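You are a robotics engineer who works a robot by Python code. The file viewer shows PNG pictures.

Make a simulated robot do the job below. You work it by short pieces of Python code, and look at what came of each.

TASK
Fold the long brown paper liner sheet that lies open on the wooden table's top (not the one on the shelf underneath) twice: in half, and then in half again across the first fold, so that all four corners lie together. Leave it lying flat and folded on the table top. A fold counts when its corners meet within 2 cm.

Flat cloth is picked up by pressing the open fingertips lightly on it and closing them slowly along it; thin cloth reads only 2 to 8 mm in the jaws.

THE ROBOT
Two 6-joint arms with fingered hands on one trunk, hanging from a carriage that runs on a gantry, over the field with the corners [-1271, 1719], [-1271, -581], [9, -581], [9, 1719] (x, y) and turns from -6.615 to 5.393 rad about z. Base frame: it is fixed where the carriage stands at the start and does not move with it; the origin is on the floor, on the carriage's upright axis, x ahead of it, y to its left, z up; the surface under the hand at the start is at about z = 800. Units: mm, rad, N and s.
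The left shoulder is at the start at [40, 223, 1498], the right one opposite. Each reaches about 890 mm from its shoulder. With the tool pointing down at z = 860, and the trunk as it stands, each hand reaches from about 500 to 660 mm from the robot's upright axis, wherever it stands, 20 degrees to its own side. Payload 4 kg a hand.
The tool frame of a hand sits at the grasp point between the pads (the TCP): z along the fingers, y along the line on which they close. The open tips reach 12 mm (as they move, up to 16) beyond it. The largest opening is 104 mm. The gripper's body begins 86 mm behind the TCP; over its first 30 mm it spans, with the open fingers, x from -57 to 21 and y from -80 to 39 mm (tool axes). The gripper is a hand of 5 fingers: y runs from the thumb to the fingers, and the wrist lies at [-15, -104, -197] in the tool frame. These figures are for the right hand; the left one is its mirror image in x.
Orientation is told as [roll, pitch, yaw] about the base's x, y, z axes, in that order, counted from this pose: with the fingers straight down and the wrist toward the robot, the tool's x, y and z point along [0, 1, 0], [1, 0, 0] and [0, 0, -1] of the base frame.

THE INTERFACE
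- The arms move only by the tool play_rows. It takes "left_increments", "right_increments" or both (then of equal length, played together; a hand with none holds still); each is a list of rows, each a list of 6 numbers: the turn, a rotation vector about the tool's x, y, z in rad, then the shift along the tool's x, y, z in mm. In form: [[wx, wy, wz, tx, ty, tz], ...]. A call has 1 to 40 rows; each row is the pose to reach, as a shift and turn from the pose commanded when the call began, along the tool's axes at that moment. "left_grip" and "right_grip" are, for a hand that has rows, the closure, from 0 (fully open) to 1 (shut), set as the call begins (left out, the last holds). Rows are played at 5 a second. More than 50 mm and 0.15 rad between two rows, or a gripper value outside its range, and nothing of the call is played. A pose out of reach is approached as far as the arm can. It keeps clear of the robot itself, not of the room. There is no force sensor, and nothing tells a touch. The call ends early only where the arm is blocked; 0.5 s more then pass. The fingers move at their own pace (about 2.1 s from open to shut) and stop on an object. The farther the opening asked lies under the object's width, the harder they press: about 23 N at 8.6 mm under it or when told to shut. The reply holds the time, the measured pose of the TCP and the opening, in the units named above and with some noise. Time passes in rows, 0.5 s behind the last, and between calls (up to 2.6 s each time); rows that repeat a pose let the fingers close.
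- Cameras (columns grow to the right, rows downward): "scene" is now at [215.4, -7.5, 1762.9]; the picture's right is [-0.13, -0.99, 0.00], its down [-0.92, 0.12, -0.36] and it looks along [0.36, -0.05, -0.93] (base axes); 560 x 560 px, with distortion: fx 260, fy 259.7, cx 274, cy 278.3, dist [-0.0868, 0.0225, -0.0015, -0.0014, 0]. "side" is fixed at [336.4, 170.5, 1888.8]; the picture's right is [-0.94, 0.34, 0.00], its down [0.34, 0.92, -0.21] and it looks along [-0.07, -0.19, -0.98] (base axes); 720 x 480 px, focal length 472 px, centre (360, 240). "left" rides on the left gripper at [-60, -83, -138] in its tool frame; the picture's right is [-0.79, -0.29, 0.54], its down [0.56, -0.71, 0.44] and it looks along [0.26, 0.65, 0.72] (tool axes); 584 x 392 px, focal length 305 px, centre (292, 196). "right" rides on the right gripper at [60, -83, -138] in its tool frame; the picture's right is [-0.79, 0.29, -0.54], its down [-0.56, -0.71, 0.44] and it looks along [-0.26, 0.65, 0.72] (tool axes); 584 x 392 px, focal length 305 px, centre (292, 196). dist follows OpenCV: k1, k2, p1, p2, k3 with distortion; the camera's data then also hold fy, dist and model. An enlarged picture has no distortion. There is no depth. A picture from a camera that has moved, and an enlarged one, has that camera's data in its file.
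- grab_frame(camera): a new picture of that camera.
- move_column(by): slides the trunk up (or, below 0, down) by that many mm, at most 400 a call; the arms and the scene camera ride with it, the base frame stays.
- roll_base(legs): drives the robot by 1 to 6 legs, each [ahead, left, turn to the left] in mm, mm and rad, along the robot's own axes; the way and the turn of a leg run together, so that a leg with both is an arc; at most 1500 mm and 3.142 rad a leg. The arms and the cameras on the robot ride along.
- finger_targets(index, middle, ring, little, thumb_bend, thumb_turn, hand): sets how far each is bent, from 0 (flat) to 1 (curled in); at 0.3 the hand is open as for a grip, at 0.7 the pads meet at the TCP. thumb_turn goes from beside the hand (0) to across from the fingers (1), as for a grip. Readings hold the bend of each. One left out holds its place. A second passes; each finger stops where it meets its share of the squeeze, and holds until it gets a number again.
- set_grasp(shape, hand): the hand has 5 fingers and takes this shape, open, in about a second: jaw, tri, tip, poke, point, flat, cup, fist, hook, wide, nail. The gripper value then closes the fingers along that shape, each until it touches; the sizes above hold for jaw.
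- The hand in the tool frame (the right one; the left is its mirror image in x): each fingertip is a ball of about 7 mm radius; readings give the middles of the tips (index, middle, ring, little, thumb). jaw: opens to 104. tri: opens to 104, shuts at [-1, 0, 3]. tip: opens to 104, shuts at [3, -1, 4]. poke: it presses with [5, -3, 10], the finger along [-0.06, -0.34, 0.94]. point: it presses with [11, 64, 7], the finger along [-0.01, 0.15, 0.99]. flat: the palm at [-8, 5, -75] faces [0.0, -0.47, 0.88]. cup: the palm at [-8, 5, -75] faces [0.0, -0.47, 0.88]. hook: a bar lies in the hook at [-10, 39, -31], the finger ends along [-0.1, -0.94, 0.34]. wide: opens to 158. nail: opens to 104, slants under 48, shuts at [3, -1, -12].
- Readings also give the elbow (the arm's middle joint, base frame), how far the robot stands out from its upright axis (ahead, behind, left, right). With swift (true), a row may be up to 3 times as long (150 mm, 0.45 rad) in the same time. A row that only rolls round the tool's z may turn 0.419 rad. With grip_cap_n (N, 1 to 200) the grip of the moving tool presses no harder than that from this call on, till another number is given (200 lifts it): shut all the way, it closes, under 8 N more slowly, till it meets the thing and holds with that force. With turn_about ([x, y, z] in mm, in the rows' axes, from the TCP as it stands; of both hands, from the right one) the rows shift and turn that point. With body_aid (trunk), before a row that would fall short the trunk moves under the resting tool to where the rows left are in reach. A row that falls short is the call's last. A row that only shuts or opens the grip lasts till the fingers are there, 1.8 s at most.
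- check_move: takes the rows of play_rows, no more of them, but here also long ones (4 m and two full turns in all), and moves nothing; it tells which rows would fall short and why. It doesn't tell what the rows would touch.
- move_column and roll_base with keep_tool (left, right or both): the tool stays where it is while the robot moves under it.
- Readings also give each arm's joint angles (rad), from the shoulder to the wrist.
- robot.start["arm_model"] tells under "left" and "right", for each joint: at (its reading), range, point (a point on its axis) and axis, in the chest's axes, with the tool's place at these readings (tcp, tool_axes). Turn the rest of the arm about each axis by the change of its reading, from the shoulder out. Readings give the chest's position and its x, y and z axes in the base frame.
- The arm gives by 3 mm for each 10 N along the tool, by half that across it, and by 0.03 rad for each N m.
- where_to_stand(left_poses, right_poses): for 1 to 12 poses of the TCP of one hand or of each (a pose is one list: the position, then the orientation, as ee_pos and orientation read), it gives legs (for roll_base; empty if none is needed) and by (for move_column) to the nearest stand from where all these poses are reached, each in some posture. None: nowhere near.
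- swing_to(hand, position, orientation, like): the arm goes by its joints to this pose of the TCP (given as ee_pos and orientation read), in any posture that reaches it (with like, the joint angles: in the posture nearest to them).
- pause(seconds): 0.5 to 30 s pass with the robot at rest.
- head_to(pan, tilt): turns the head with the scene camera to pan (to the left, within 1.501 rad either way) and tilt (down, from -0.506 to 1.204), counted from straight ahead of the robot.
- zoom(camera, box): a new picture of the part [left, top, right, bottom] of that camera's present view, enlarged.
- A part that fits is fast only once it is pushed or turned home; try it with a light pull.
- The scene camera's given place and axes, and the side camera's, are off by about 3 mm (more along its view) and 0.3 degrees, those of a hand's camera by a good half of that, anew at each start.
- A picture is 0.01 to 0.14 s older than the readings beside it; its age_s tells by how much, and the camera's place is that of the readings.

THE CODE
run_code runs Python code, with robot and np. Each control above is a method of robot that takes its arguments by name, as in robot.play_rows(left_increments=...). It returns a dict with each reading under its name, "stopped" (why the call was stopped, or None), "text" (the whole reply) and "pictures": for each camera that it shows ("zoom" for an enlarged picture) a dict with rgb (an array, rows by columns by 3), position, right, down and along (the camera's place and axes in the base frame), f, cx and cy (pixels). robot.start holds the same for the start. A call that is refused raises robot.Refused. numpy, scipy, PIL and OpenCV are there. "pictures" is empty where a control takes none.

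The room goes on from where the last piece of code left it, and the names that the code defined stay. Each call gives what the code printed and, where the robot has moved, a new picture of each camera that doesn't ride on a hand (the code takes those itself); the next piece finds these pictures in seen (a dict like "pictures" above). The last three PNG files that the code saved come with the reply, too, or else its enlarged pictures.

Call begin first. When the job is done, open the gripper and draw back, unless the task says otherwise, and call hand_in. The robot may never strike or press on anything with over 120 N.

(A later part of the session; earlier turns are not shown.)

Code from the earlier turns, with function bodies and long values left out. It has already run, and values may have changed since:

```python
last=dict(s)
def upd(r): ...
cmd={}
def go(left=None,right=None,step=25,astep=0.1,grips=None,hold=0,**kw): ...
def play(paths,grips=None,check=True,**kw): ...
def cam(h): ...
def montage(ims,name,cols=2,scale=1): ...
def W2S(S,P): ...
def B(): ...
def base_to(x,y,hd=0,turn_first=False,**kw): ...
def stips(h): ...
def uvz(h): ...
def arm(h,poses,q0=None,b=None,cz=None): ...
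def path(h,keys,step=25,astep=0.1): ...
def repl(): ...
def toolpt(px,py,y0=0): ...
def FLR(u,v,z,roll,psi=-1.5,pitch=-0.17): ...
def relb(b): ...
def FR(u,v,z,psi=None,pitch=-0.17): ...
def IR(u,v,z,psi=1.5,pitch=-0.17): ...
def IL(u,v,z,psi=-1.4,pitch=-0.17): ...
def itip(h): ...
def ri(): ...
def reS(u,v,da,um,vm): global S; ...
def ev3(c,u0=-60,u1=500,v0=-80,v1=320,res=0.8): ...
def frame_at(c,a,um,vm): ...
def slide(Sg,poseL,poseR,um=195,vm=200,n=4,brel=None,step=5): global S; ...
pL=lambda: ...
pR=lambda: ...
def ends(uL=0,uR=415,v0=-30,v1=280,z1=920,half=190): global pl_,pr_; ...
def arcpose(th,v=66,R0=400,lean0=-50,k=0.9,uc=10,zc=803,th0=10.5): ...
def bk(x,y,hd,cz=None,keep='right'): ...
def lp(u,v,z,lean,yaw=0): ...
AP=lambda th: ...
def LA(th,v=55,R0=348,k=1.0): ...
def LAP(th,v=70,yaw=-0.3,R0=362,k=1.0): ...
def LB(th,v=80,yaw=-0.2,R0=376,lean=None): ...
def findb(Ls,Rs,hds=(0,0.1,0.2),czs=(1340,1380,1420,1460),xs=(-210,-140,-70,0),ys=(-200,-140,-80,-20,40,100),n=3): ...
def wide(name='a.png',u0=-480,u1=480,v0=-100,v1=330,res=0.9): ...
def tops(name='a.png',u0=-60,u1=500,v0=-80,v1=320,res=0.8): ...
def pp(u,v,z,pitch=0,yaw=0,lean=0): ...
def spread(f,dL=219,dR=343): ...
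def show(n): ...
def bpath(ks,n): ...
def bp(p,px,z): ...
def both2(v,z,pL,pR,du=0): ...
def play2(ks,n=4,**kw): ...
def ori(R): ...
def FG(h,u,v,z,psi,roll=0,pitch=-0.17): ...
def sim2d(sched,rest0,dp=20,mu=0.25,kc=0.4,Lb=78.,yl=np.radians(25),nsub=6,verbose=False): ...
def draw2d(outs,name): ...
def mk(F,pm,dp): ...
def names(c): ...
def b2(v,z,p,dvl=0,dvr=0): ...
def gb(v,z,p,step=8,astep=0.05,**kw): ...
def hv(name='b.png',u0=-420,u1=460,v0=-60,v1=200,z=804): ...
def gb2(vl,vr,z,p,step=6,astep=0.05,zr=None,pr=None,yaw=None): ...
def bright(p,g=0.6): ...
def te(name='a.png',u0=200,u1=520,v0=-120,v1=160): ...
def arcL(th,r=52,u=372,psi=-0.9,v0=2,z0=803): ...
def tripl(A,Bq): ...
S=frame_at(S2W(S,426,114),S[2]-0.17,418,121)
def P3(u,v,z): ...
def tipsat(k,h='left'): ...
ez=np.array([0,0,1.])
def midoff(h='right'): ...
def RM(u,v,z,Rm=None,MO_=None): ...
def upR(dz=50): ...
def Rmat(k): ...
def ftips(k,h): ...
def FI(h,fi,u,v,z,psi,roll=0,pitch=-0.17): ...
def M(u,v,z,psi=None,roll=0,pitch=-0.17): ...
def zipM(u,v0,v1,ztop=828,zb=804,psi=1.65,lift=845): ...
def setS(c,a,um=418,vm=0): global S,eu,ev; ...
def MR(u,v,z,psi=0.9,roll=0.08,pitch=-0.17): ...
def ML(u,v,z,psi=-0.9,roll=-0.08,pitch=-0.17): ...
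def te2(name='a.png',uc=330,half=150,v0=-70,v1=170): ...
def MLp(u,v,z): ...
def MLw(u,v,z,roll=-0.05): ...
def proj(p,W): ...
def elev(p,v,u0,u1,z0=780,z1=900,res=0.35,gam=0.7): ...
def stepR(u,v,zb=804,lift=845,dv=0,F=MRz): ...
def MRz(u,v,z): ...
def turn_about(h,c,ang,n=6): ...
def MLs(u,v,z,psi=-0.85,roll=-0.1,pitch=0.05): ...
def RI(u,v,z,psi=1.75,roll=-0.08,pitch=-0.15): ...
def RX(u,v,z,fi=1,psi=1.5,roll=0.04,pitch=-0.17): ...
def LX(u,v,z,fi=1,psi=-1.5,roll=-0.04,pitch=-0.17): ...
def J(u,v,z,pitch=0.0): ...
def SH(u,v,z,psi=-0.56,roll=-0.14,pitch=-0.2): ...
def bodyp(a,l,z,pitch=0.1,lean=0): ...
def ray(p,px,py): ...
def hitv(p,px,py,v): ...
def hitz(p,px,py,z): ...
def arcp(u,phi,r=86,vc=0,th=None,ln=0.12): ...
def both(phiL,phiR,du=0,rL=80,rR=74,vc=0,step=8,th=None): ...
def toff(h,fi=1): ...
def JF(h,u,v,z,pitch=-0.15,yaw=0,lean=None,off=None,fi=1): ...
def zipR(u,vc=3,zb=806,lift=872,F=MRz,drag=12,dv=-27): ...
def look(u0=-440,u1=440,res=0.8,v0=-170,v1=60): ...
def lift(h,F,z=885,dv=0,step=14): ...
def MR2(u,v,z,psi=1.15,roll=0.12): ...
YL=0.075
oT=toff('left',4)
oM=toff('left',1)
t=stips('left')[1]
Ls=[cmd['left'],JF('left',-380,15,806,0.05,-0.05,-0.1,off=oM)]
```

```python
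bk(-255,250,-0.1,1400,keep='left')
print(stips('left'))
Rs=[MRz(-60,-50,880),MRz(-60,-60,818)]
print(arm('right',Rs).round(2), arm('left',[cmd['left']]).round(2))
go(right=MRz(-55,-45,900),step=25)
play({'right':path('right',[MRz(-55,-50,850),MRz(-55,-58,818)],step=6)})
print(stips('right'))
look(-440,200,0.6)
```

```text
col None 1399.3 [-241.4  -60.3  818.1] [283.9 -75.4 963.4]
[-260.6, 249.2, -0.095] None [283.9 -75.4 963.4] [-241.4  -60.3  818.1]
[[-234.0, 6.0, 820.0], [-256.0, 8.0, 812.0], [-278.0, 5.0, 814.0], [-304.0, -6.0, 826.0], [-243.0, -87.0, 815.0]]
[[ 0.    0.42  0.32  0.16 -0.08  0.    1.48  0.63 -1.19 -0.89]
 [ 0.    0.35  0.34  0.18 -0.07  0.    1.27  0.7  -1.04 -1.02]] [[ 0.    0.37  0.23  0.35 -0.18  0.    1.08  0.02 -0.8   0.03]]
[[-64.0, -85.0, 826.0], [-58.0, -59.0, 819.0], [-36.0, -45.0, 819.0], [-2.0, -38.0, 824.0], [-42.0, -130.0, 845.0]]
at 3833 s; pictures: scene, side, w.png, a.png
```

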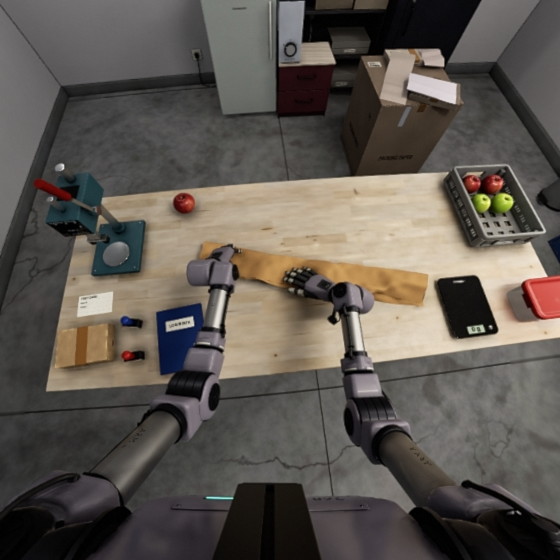

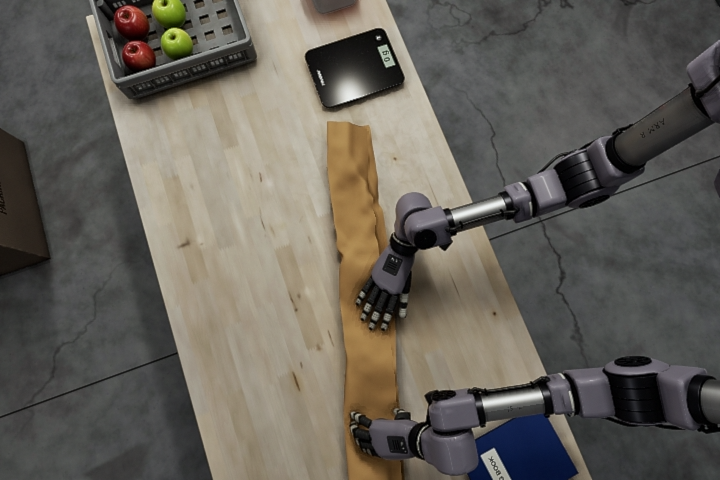

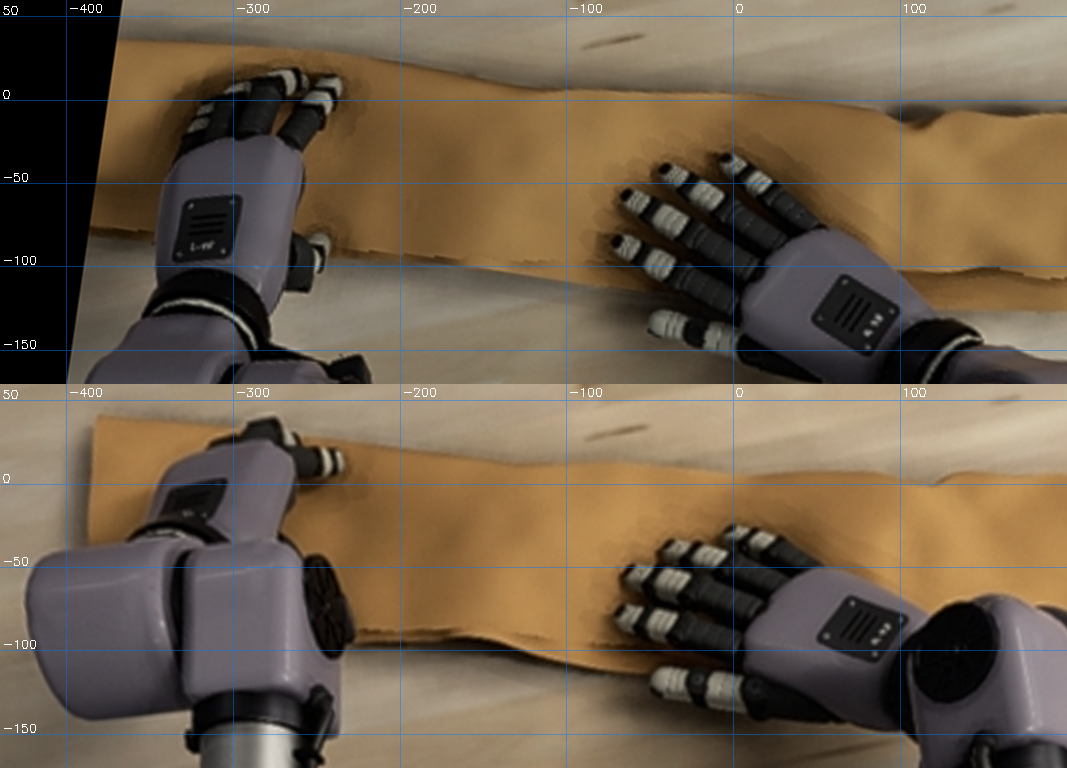

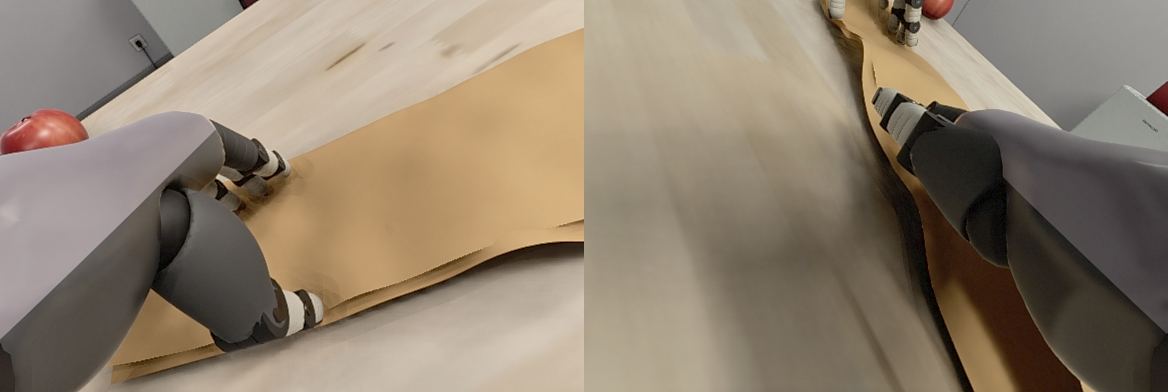

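```python
def stepJ(h,u,vc,yaw=0,lean=None,lift=28,gap=15,zb=805,drag=4,rock=True):
    sg=1 if h=='right' else -1
    lean=sg*0.06 if lean is None else lean
    oT=toff(h,4); oM=toff(h,1)
    kend=JF(h,u,vc-gap,zb,0.09,yaw,lean,off=oM); T=kend[0]+kend[1]@oT; tu,tv=W2S(S,T)
    up=(cmd[h][0]+ez*lift,cmd[h][1])
    ks=[] if cmd[h][0][2]>860 else [up]
    ks+=[JF(h,tu,tv+drag+3,814+lift,-0.2,yaw,lean,off=oT)]
    play({h:path(h,ks,step=12,astep=0.08)})
    play({h:path(h,[JF(h,tu,tv+drag,813,-0.2,yaw,lean,off=oT),JF(h,tu,tv+drag,812,-0.1,yaw,lean,off=oT)],step=6,astep=0.05)+[]})
    ks=[kend]
    play({h:path(h,ks,step=3,astep=0.04)+[kend]})
    out=stips(h)
    if rock:
        play({h:path(h,[JF(h,u,vc-gap,zb,0.09,yaw,lean+0.17*sg,off=oM),JF(h,u,vc-gap,zb,0.09,yaw,lean-0.15*sg,off=oM),JF(h,u,vc-gap,zb+5,0.03,yaw,lean,off=oM)],step=3,astep=0.07)})
    return out
print(stepJ('left',-305,31,yaw=-0.03))
look(-440,200,0.6)
```

```text
[[-282.0, 14.0, 813.0], [-305.0, 18.0, 809.0], [-327.0, 18.0, 813.0], [-351.0, 10.0, 829.0], [-301.0, -78.0, 816.0]]
at 3842 s; pictures: scene, side, w.png, a.png
```

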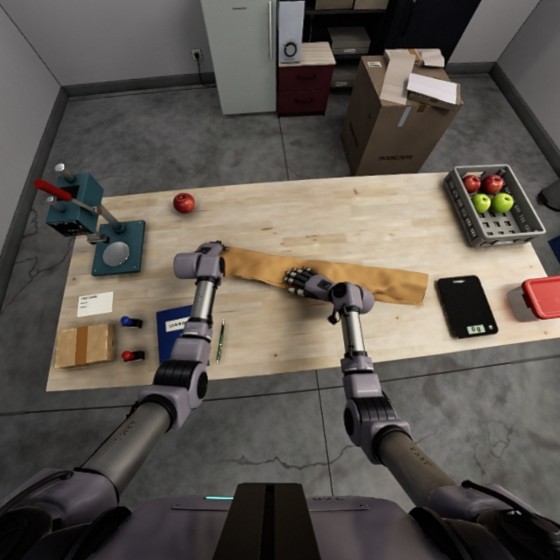

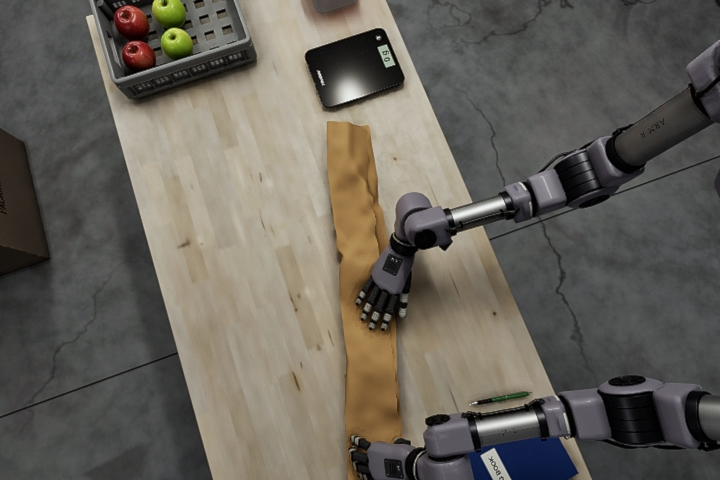

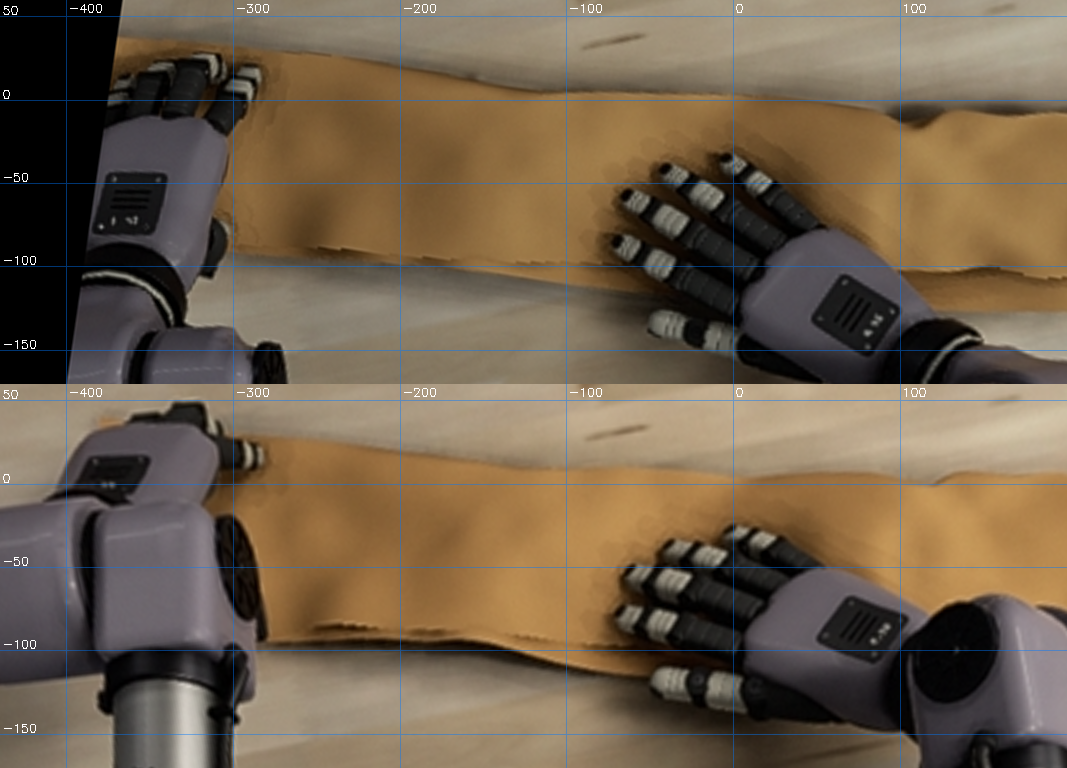

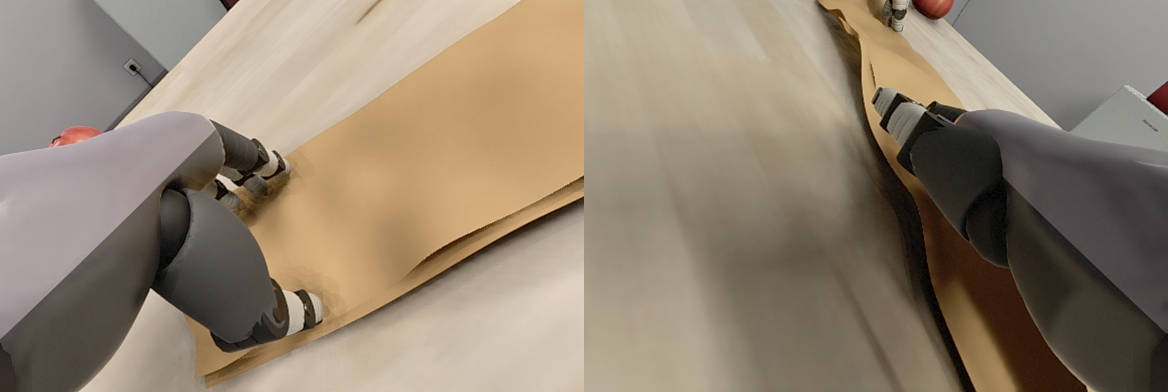

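```python
print(stepJ('left',-352,36,yaw=-0.05))
pl=cam('left')
go(left=(cmd['left'][0]+ez*30,None),step=8)
go(left=pp(-420,-110,920,-0.15,-0.3,-0.1),step=20)
pl2=cam('left')
montage([bright(pl),bright(pl2)],'a.png',cols=2)
wide('w.png',-440,200,-170,60,res=0.6)
```

```text
[[-331.0, 18.0, 812.0], [-354.0, 22.0, 808.0], [-376.0, 22.0, 812.0], [-400.0, 15.0, 828.0], [-352.0, -74.0, 815.0]]
at 3854 s; pictures: scene, side, a.png, w.png
```

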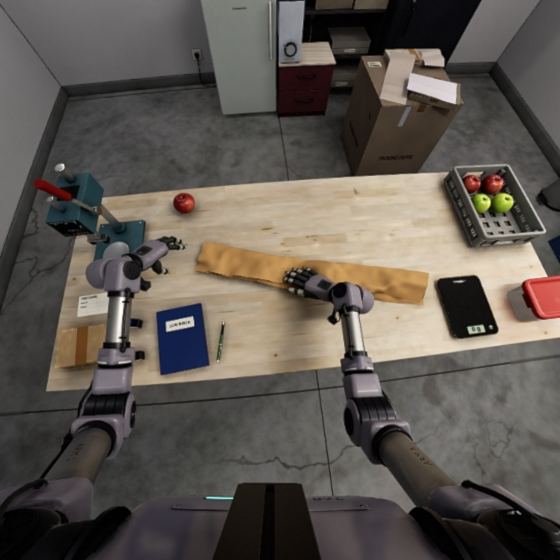

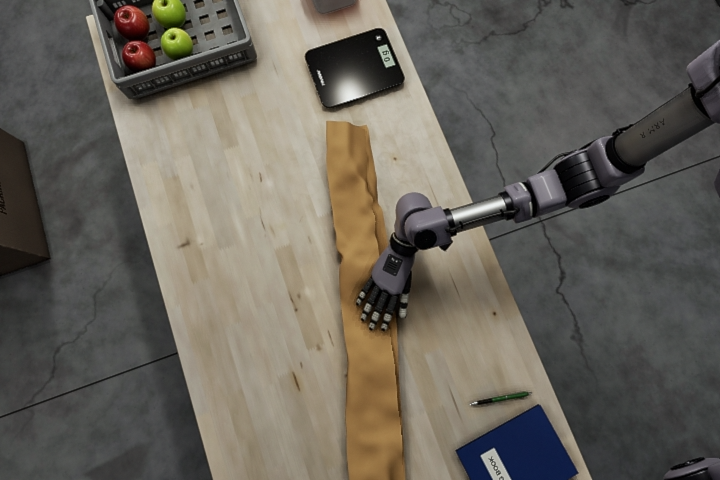

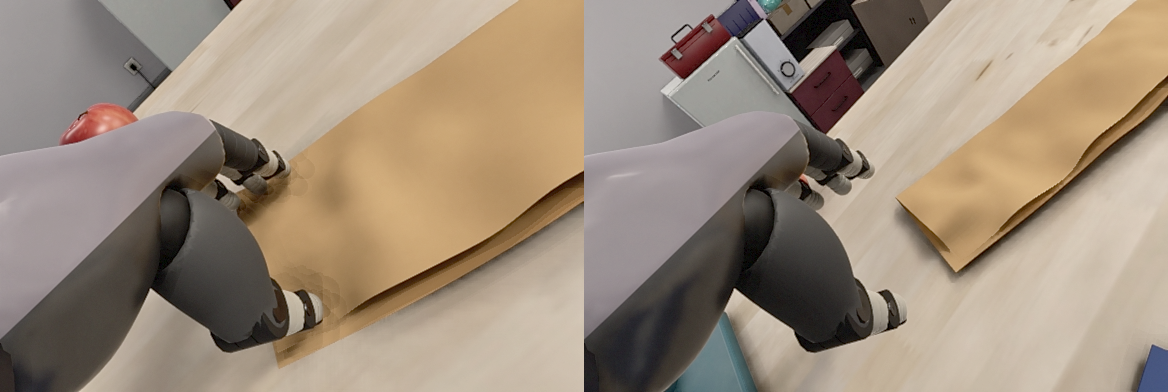

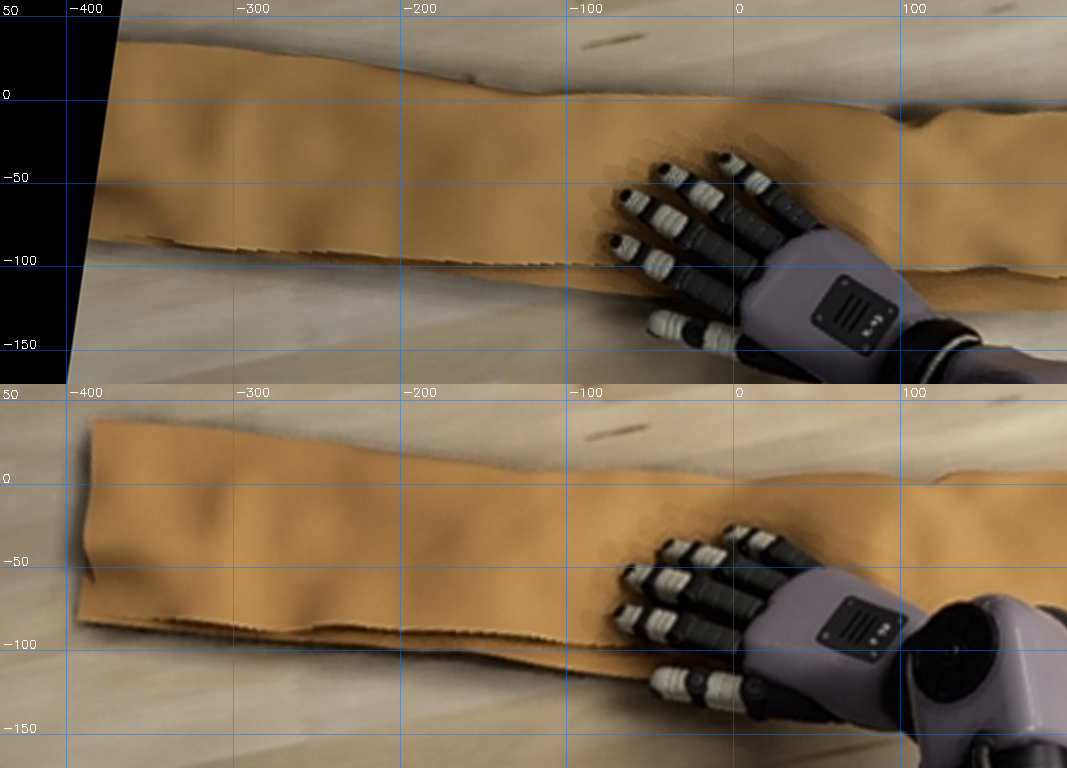

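```python
go(left=pp(-330,-120,980,-0.1,-0.05,-0.1),step=20)
lift('right',MRz,900,-5)
go(right=MRz(200,60,1000),step=25)
look(-440,460,0.8,-180,70)
```

```text
at 3861 s; pictures: scene, side, w.png, a.png
```

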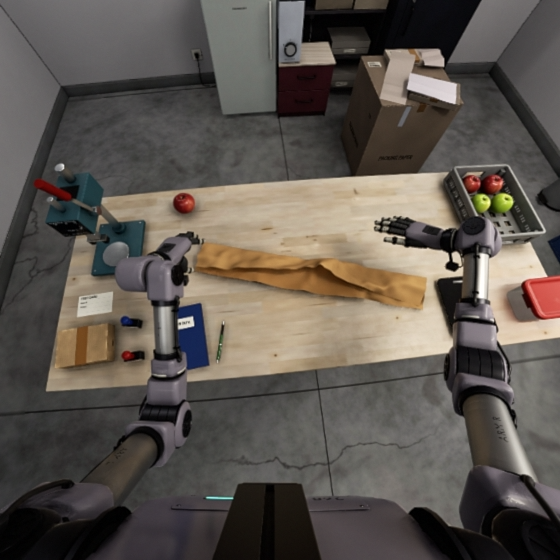

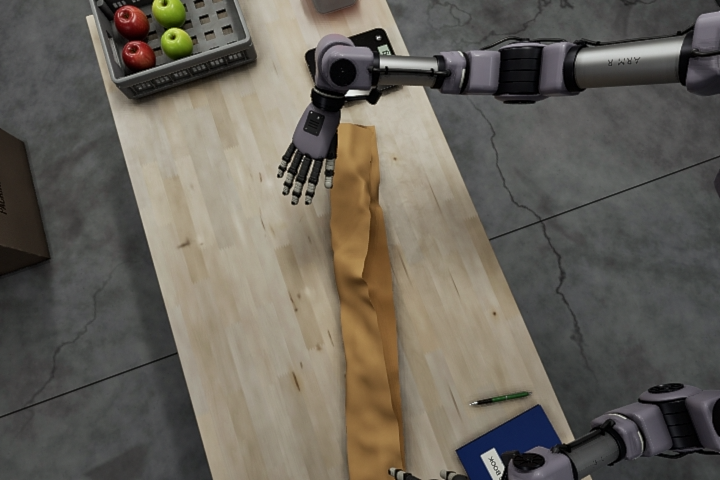

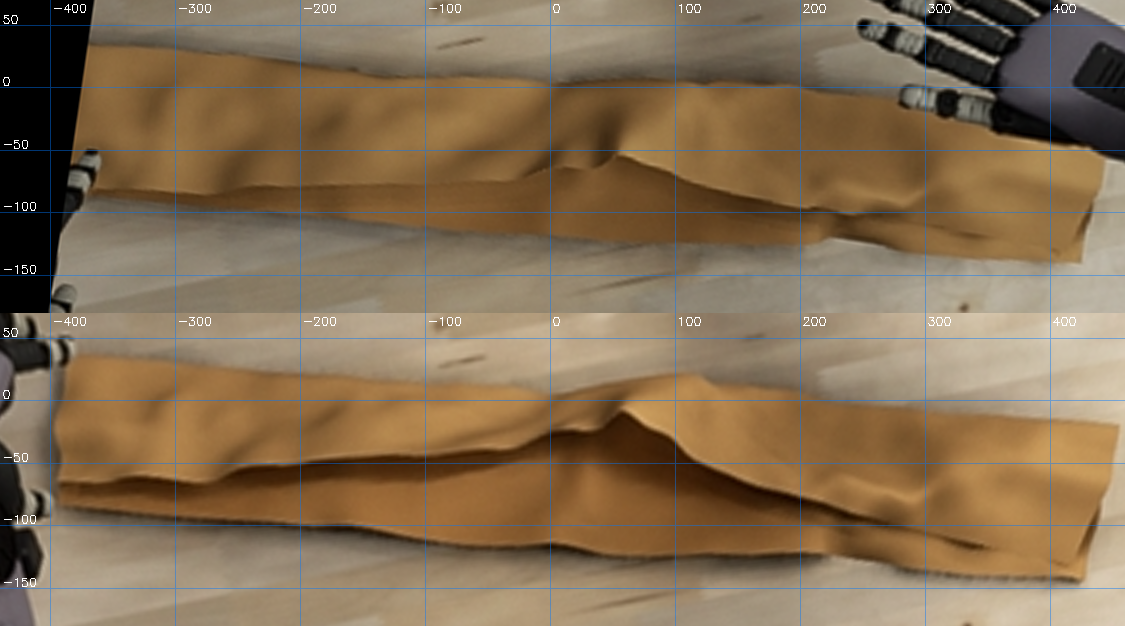

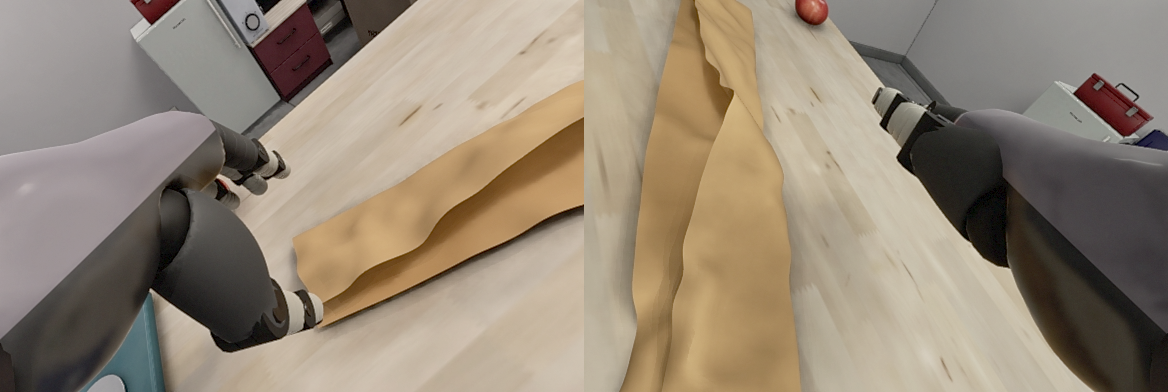

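```python
oM=toff('left',1)
Ls=[JF('left',u,5,806,0.09,-0.08,-0.1,off=oM) for u in (-220,-140)]
Rs=[MRz(30,-20,890),MRz(30,-75,818)]
b=findb(Ls,Rs,hds=(-0.25,-0.15),czs=(1400,),xs=(-260,-220,-180),ys=(130,160,190,220),n=3)
go(left=pp(-280,-100,980,-0.1,-0.05,-0.1),right=MRz(120,0,1000),step=25)
base_to(b[3],b[4],b[1]); print(B(),uvz('left'),uvz('right'))
go(left=pp(-260,-90,960,-0.15,-0.05,-0.1),right=MRz(25,-12,930),step=25)
play({'right':path('right',[MRz(25,-14,885),MRz(25,-40,862),MRz(25,-60,838),MRz(25,-68,820)],step=7)})
print(stips('right'))
look(-440,460,0.8,-180,70)
```

```text
(-0.03, -0.25, 1400, -260, 190, [0.0, 0.41, 0.25, -0.15, 1.24, 1073.1, -0.94], [0.0, 0.36, 0.25, -0.15, 1.23, 1071.81, -1.12])
(-0.06, -0.15, 1400, -260, 160, [0.0, 0.4, 0.22, -0.18, 1.18, 1081.74, -0.93], [0.0, 0.38, 0.28, -0.13, 1.34, 1063.87, -1.08])
(-0.07, -0.25, 1400, -220, 190, [0.0, 0.43, 0.21, -0.19, 1.39, 1061.85, -0.97], [0.0, 0.4, 0.25, -0.15, 1.39, 1061.9, -1.16])
[-259.2, 193.8, -0.256] [-137.9  -57.7  979.1] [ 333.8 -102.5  965. ]
[[20.0, -92.0, 826.0], [27.0, -66.0, 820.0], [48.0, -52.0, 820.0], [83.0, -46.0, 824.0], [42.0, -137.0, 846.0]]
at 3873 s; pictures: scene, side, w.png, a.png
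```

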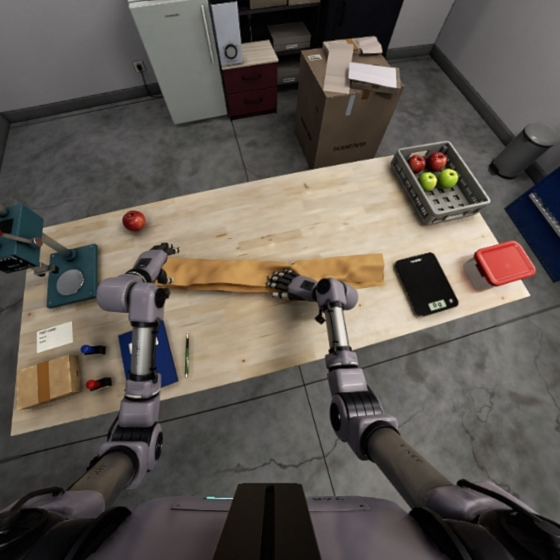

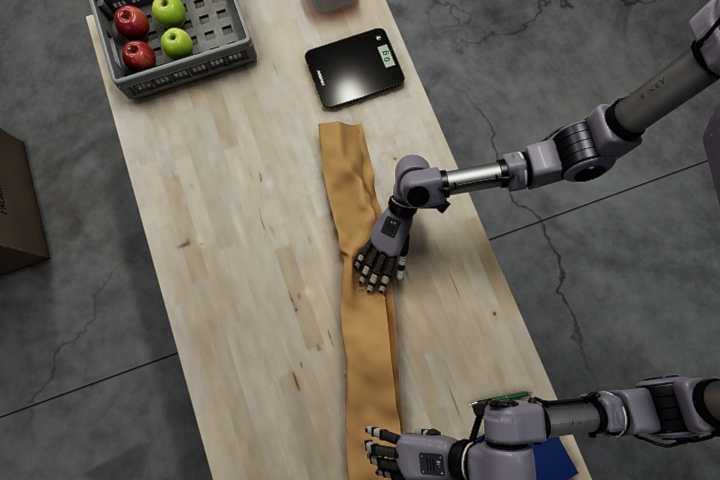

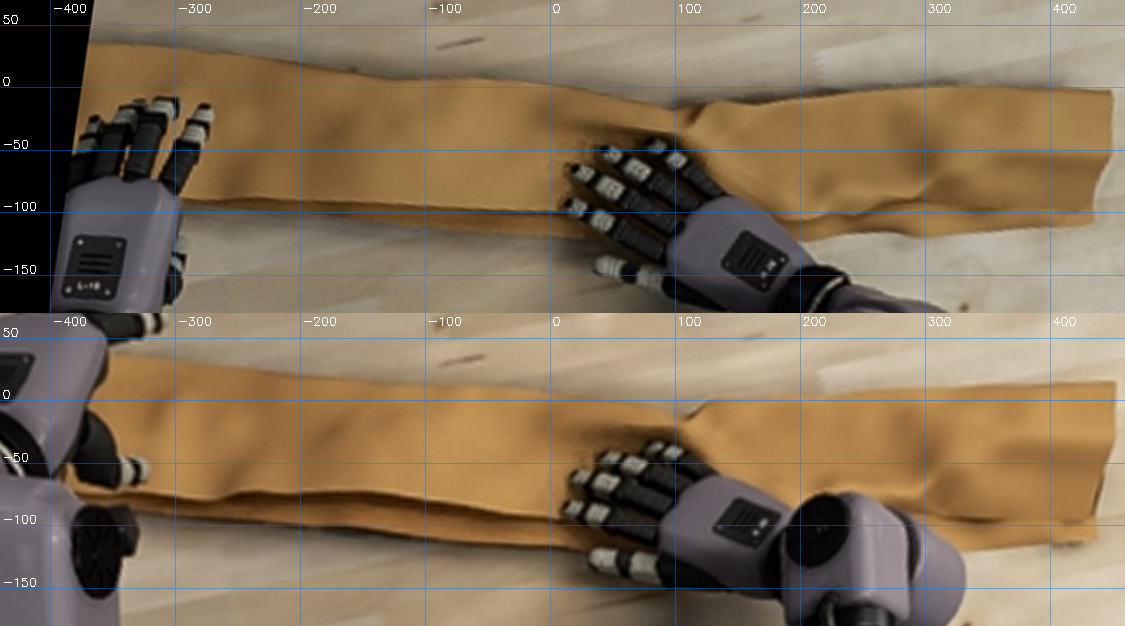

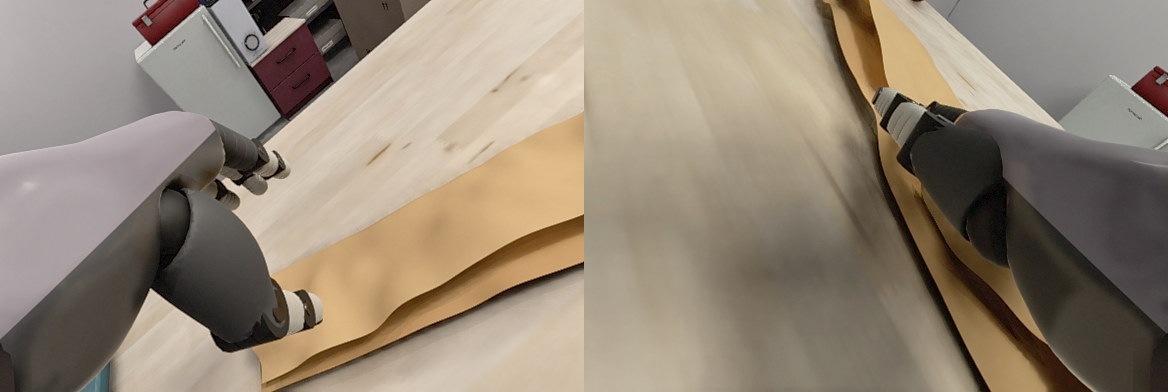

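```python
print(stepJ('left',-218,20,yaw=-0.1,lean=-0.1,gap=15,drag=6))
look(-440,460,0.8,-180,70)
```

```text
[[-197.0, 2.0, 812.0], [-218.0, 7.0, 807.0], [-240.0, 8.0, 810.0], [-265.0, 2.0, 826.0], [-221.0, -89.0, 814.0]]
at 3883 s; pictures: scene, side, w.png, a.png
```

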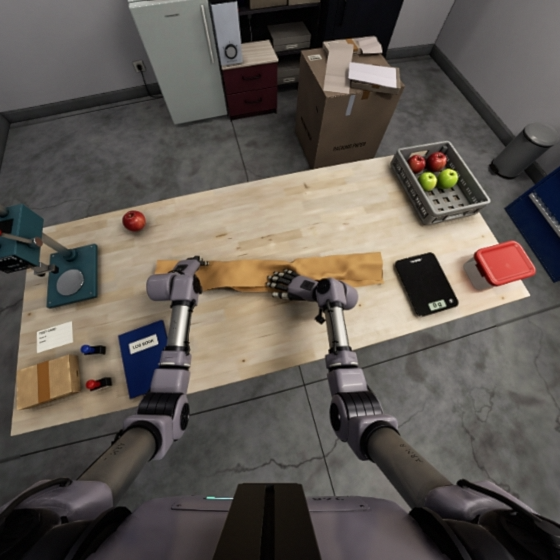

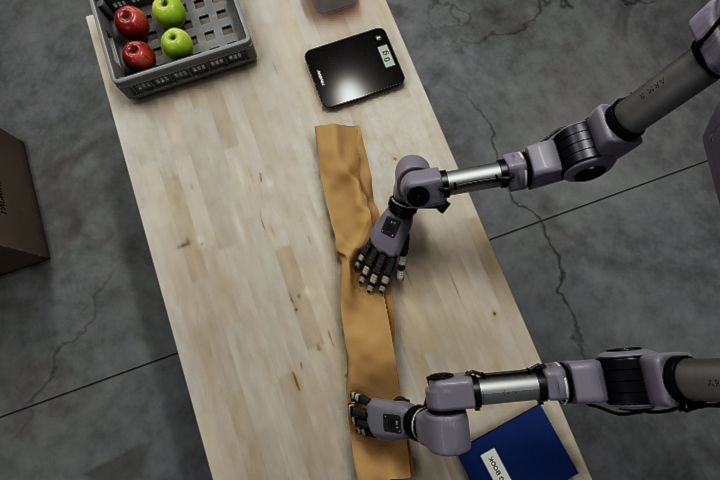

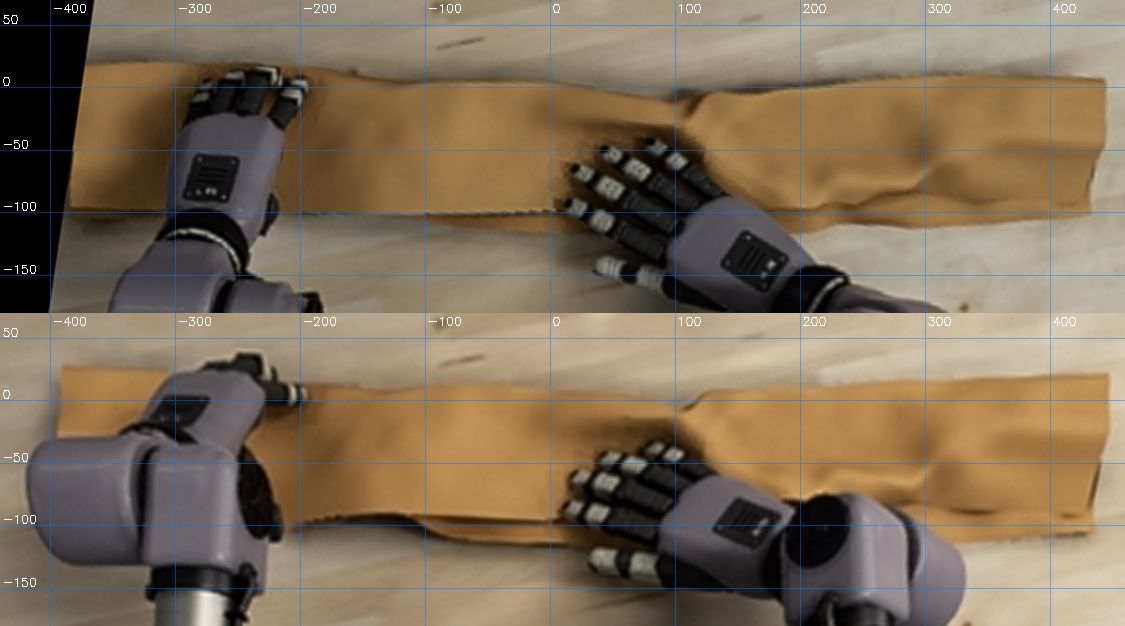

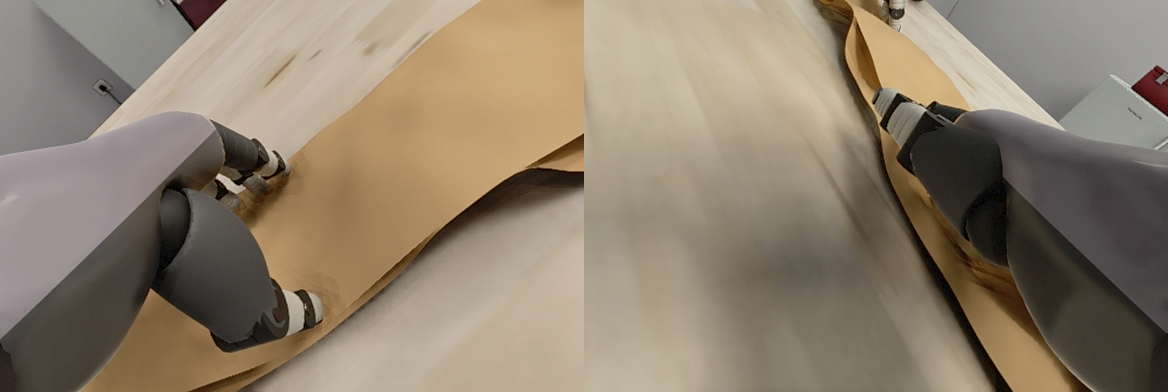

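```python
print(stepJ('left',-174,12,yaw=-0.08,lean=-0.12,gap=15,drag=5))
wide('w0.png',-440,460,-180,70,res=0.8)
print(arm('left',[JF('left',-128,-10,805,0.09,-0.08,ln) for ln in (0.03,-0.12,-0.29)]).round(2))
look(-440,460,0.8,-180,70)
```

```text
[[-152.0, -5.0, 814.0], [-173.0, -2.0, 808.0], [-195.0, -2.0, 811.0], [-221.0, -8.0, 826.0], [-175.0, -97.0, 816.0]]
[[ 0.    0.37  0.16  0.2  -0.24  0.    1.25 -0.3  -0.91  0.06]
 [ 0.    0.42  0.22  0.2  -0.18  0.    1.3  -0.07 -0.94  0.03]
 [ 0.    0.43  0.3   0.2  -0.1   0.    1.32  0.18 -0.97  0.01]]
at 3892 s; pictures: scene, side, w0.png, w.png, a.png
```

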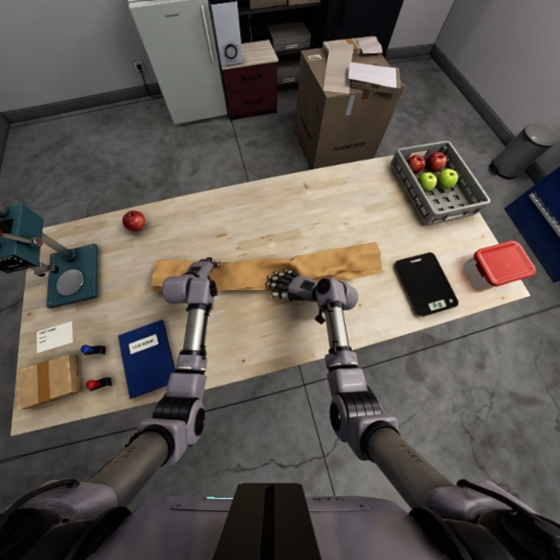

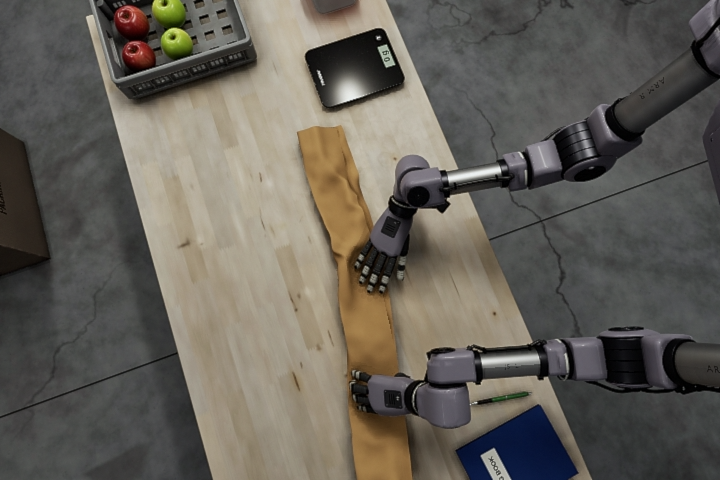

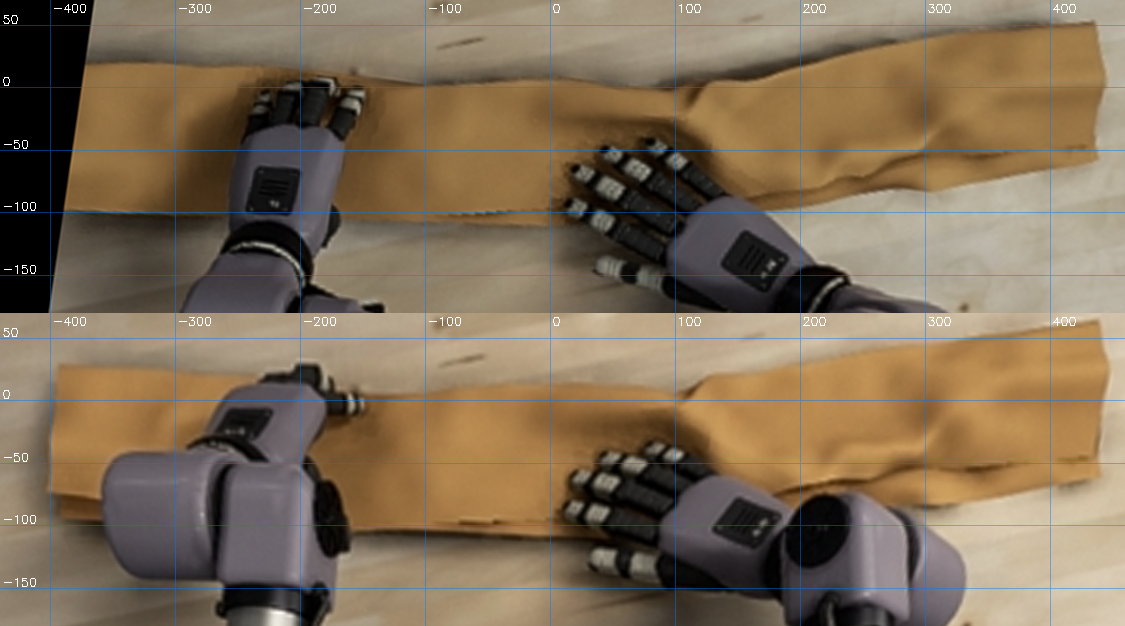

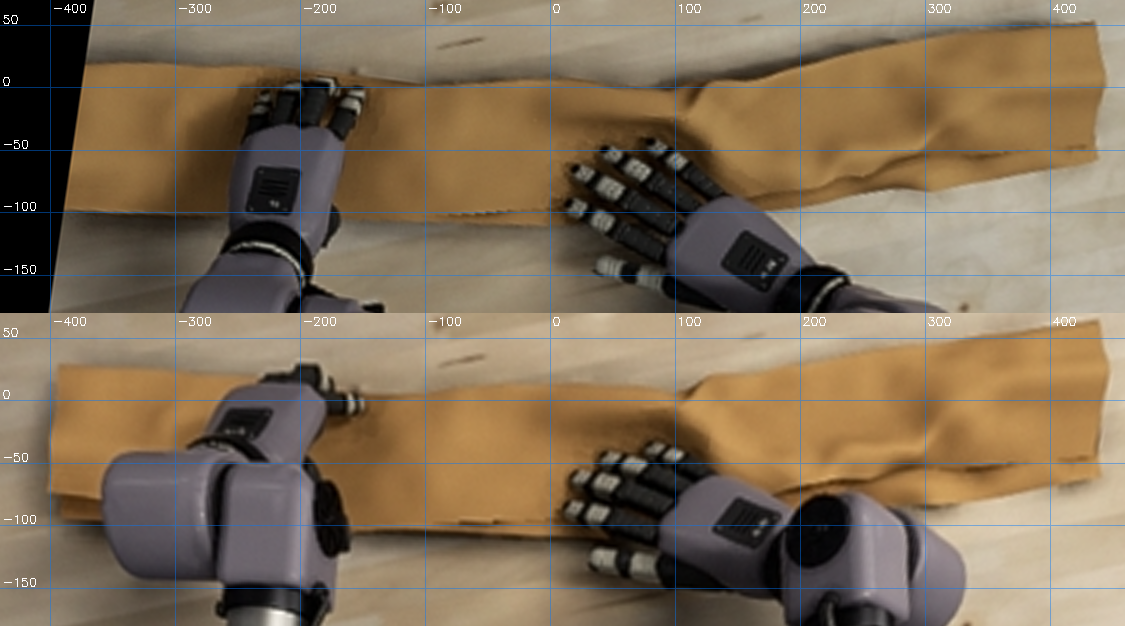

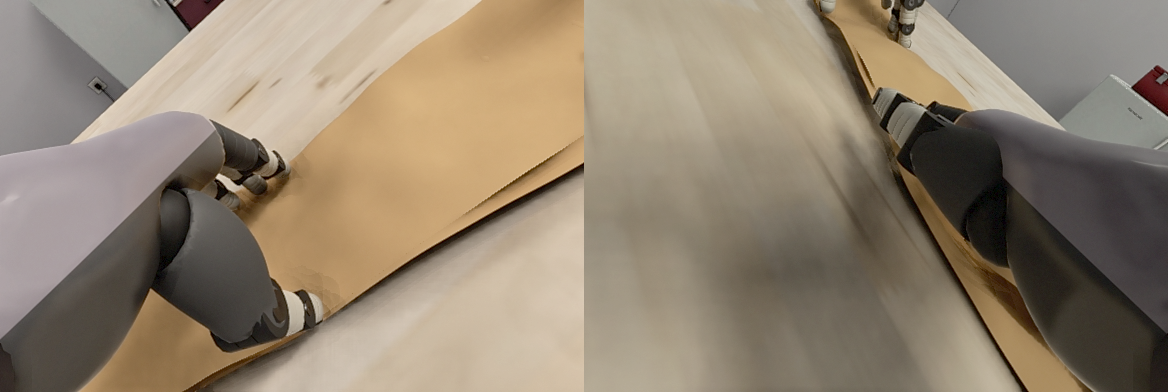

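```python
lift('right',MRz,890,10)
go(right=MRz(200,40,960),step=25)
look(-440,460,0.8,-180,70)
```

```text
at 3897 s; pictures: scene, side, w.png, a.png
```

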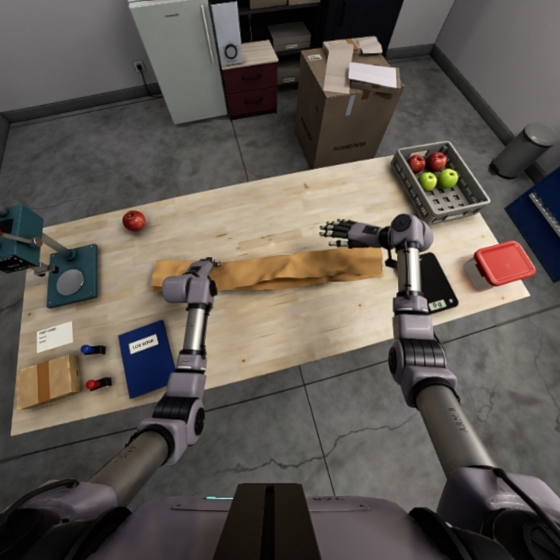

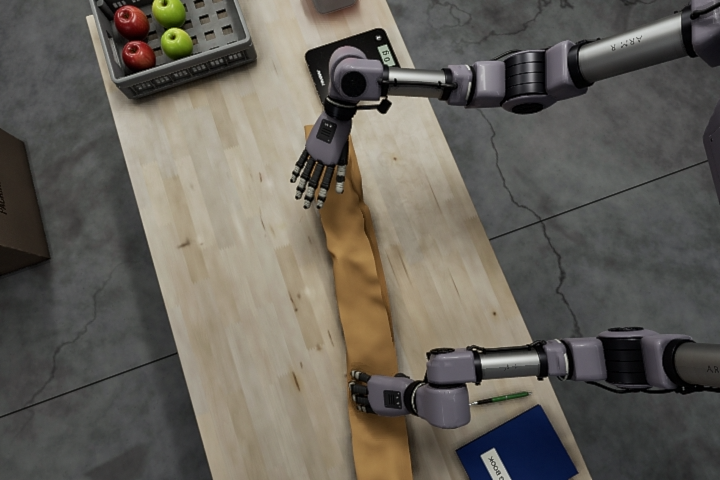

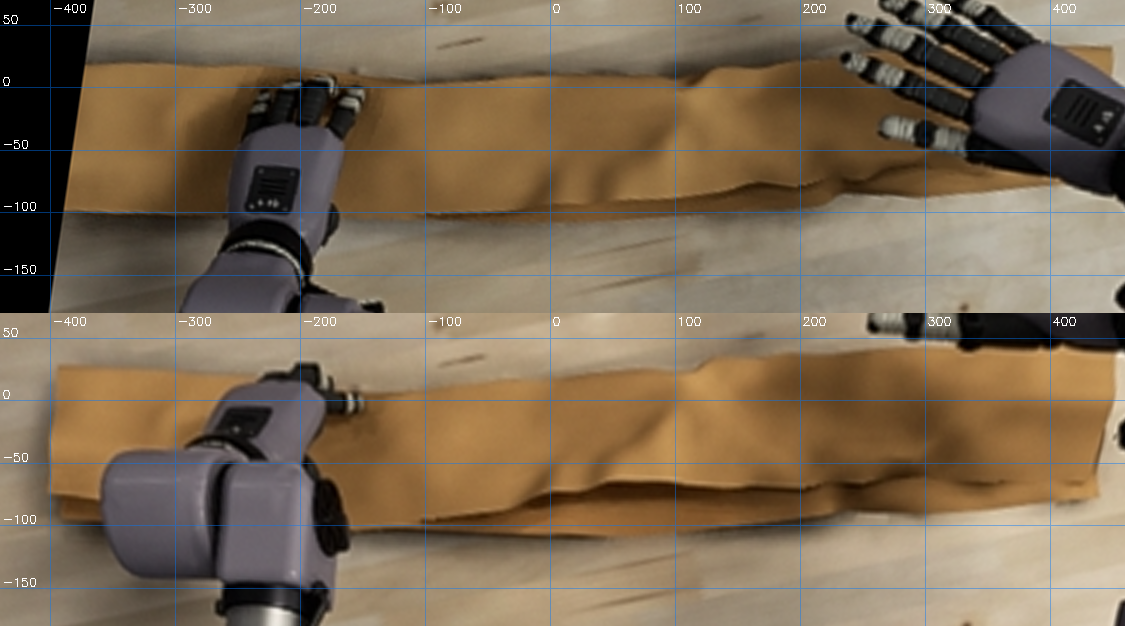

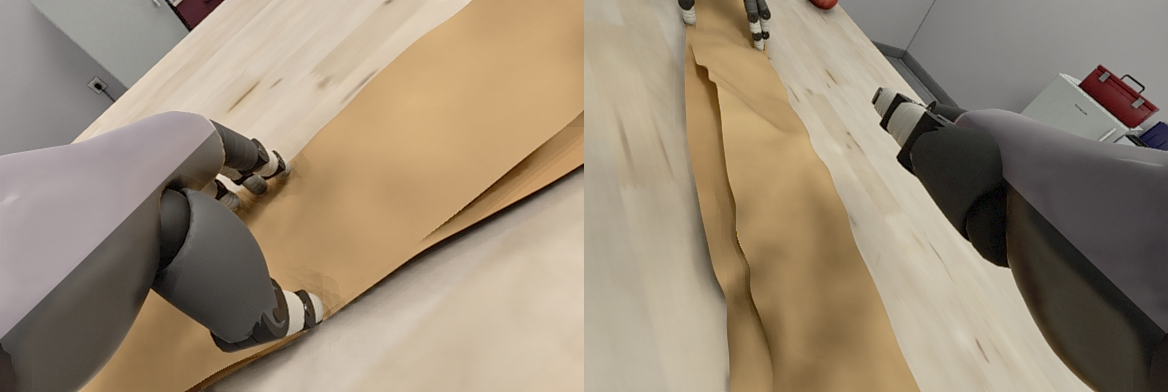

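```python
go(right=MRz(280,40,1000),step=25)
go(left=(cmd['left'][0]+ez*35,None),step=8)
go(left=(cmd['left'][0]+ez*60,None),step=20)
upd(robot.finger_targets(thumb_bend=0.6,hand='left'))
base_to(-255,85,-0.205); print(B(),uvz('left'),uvz('right'),last['left_fingertips'])
go(left=pp(-200,-130,960,-0.15,0,-0.1),step=25)
look(-440,460,0.8,-180,70)
```

```text
[-258.8, 84.6, -0.207] [-94.9 -56.5 911.4] [427.1  11.  965.9] [[-12.0, 65.6, 0.0], [10.7, 69.6, 1.7], [31.6, 67.7, -2.8], [54.9, 58.4, -20.3], [3.5, -19.5, 2.9]]
at 3907 s; pictures: scene, side, w.png, a.png
```

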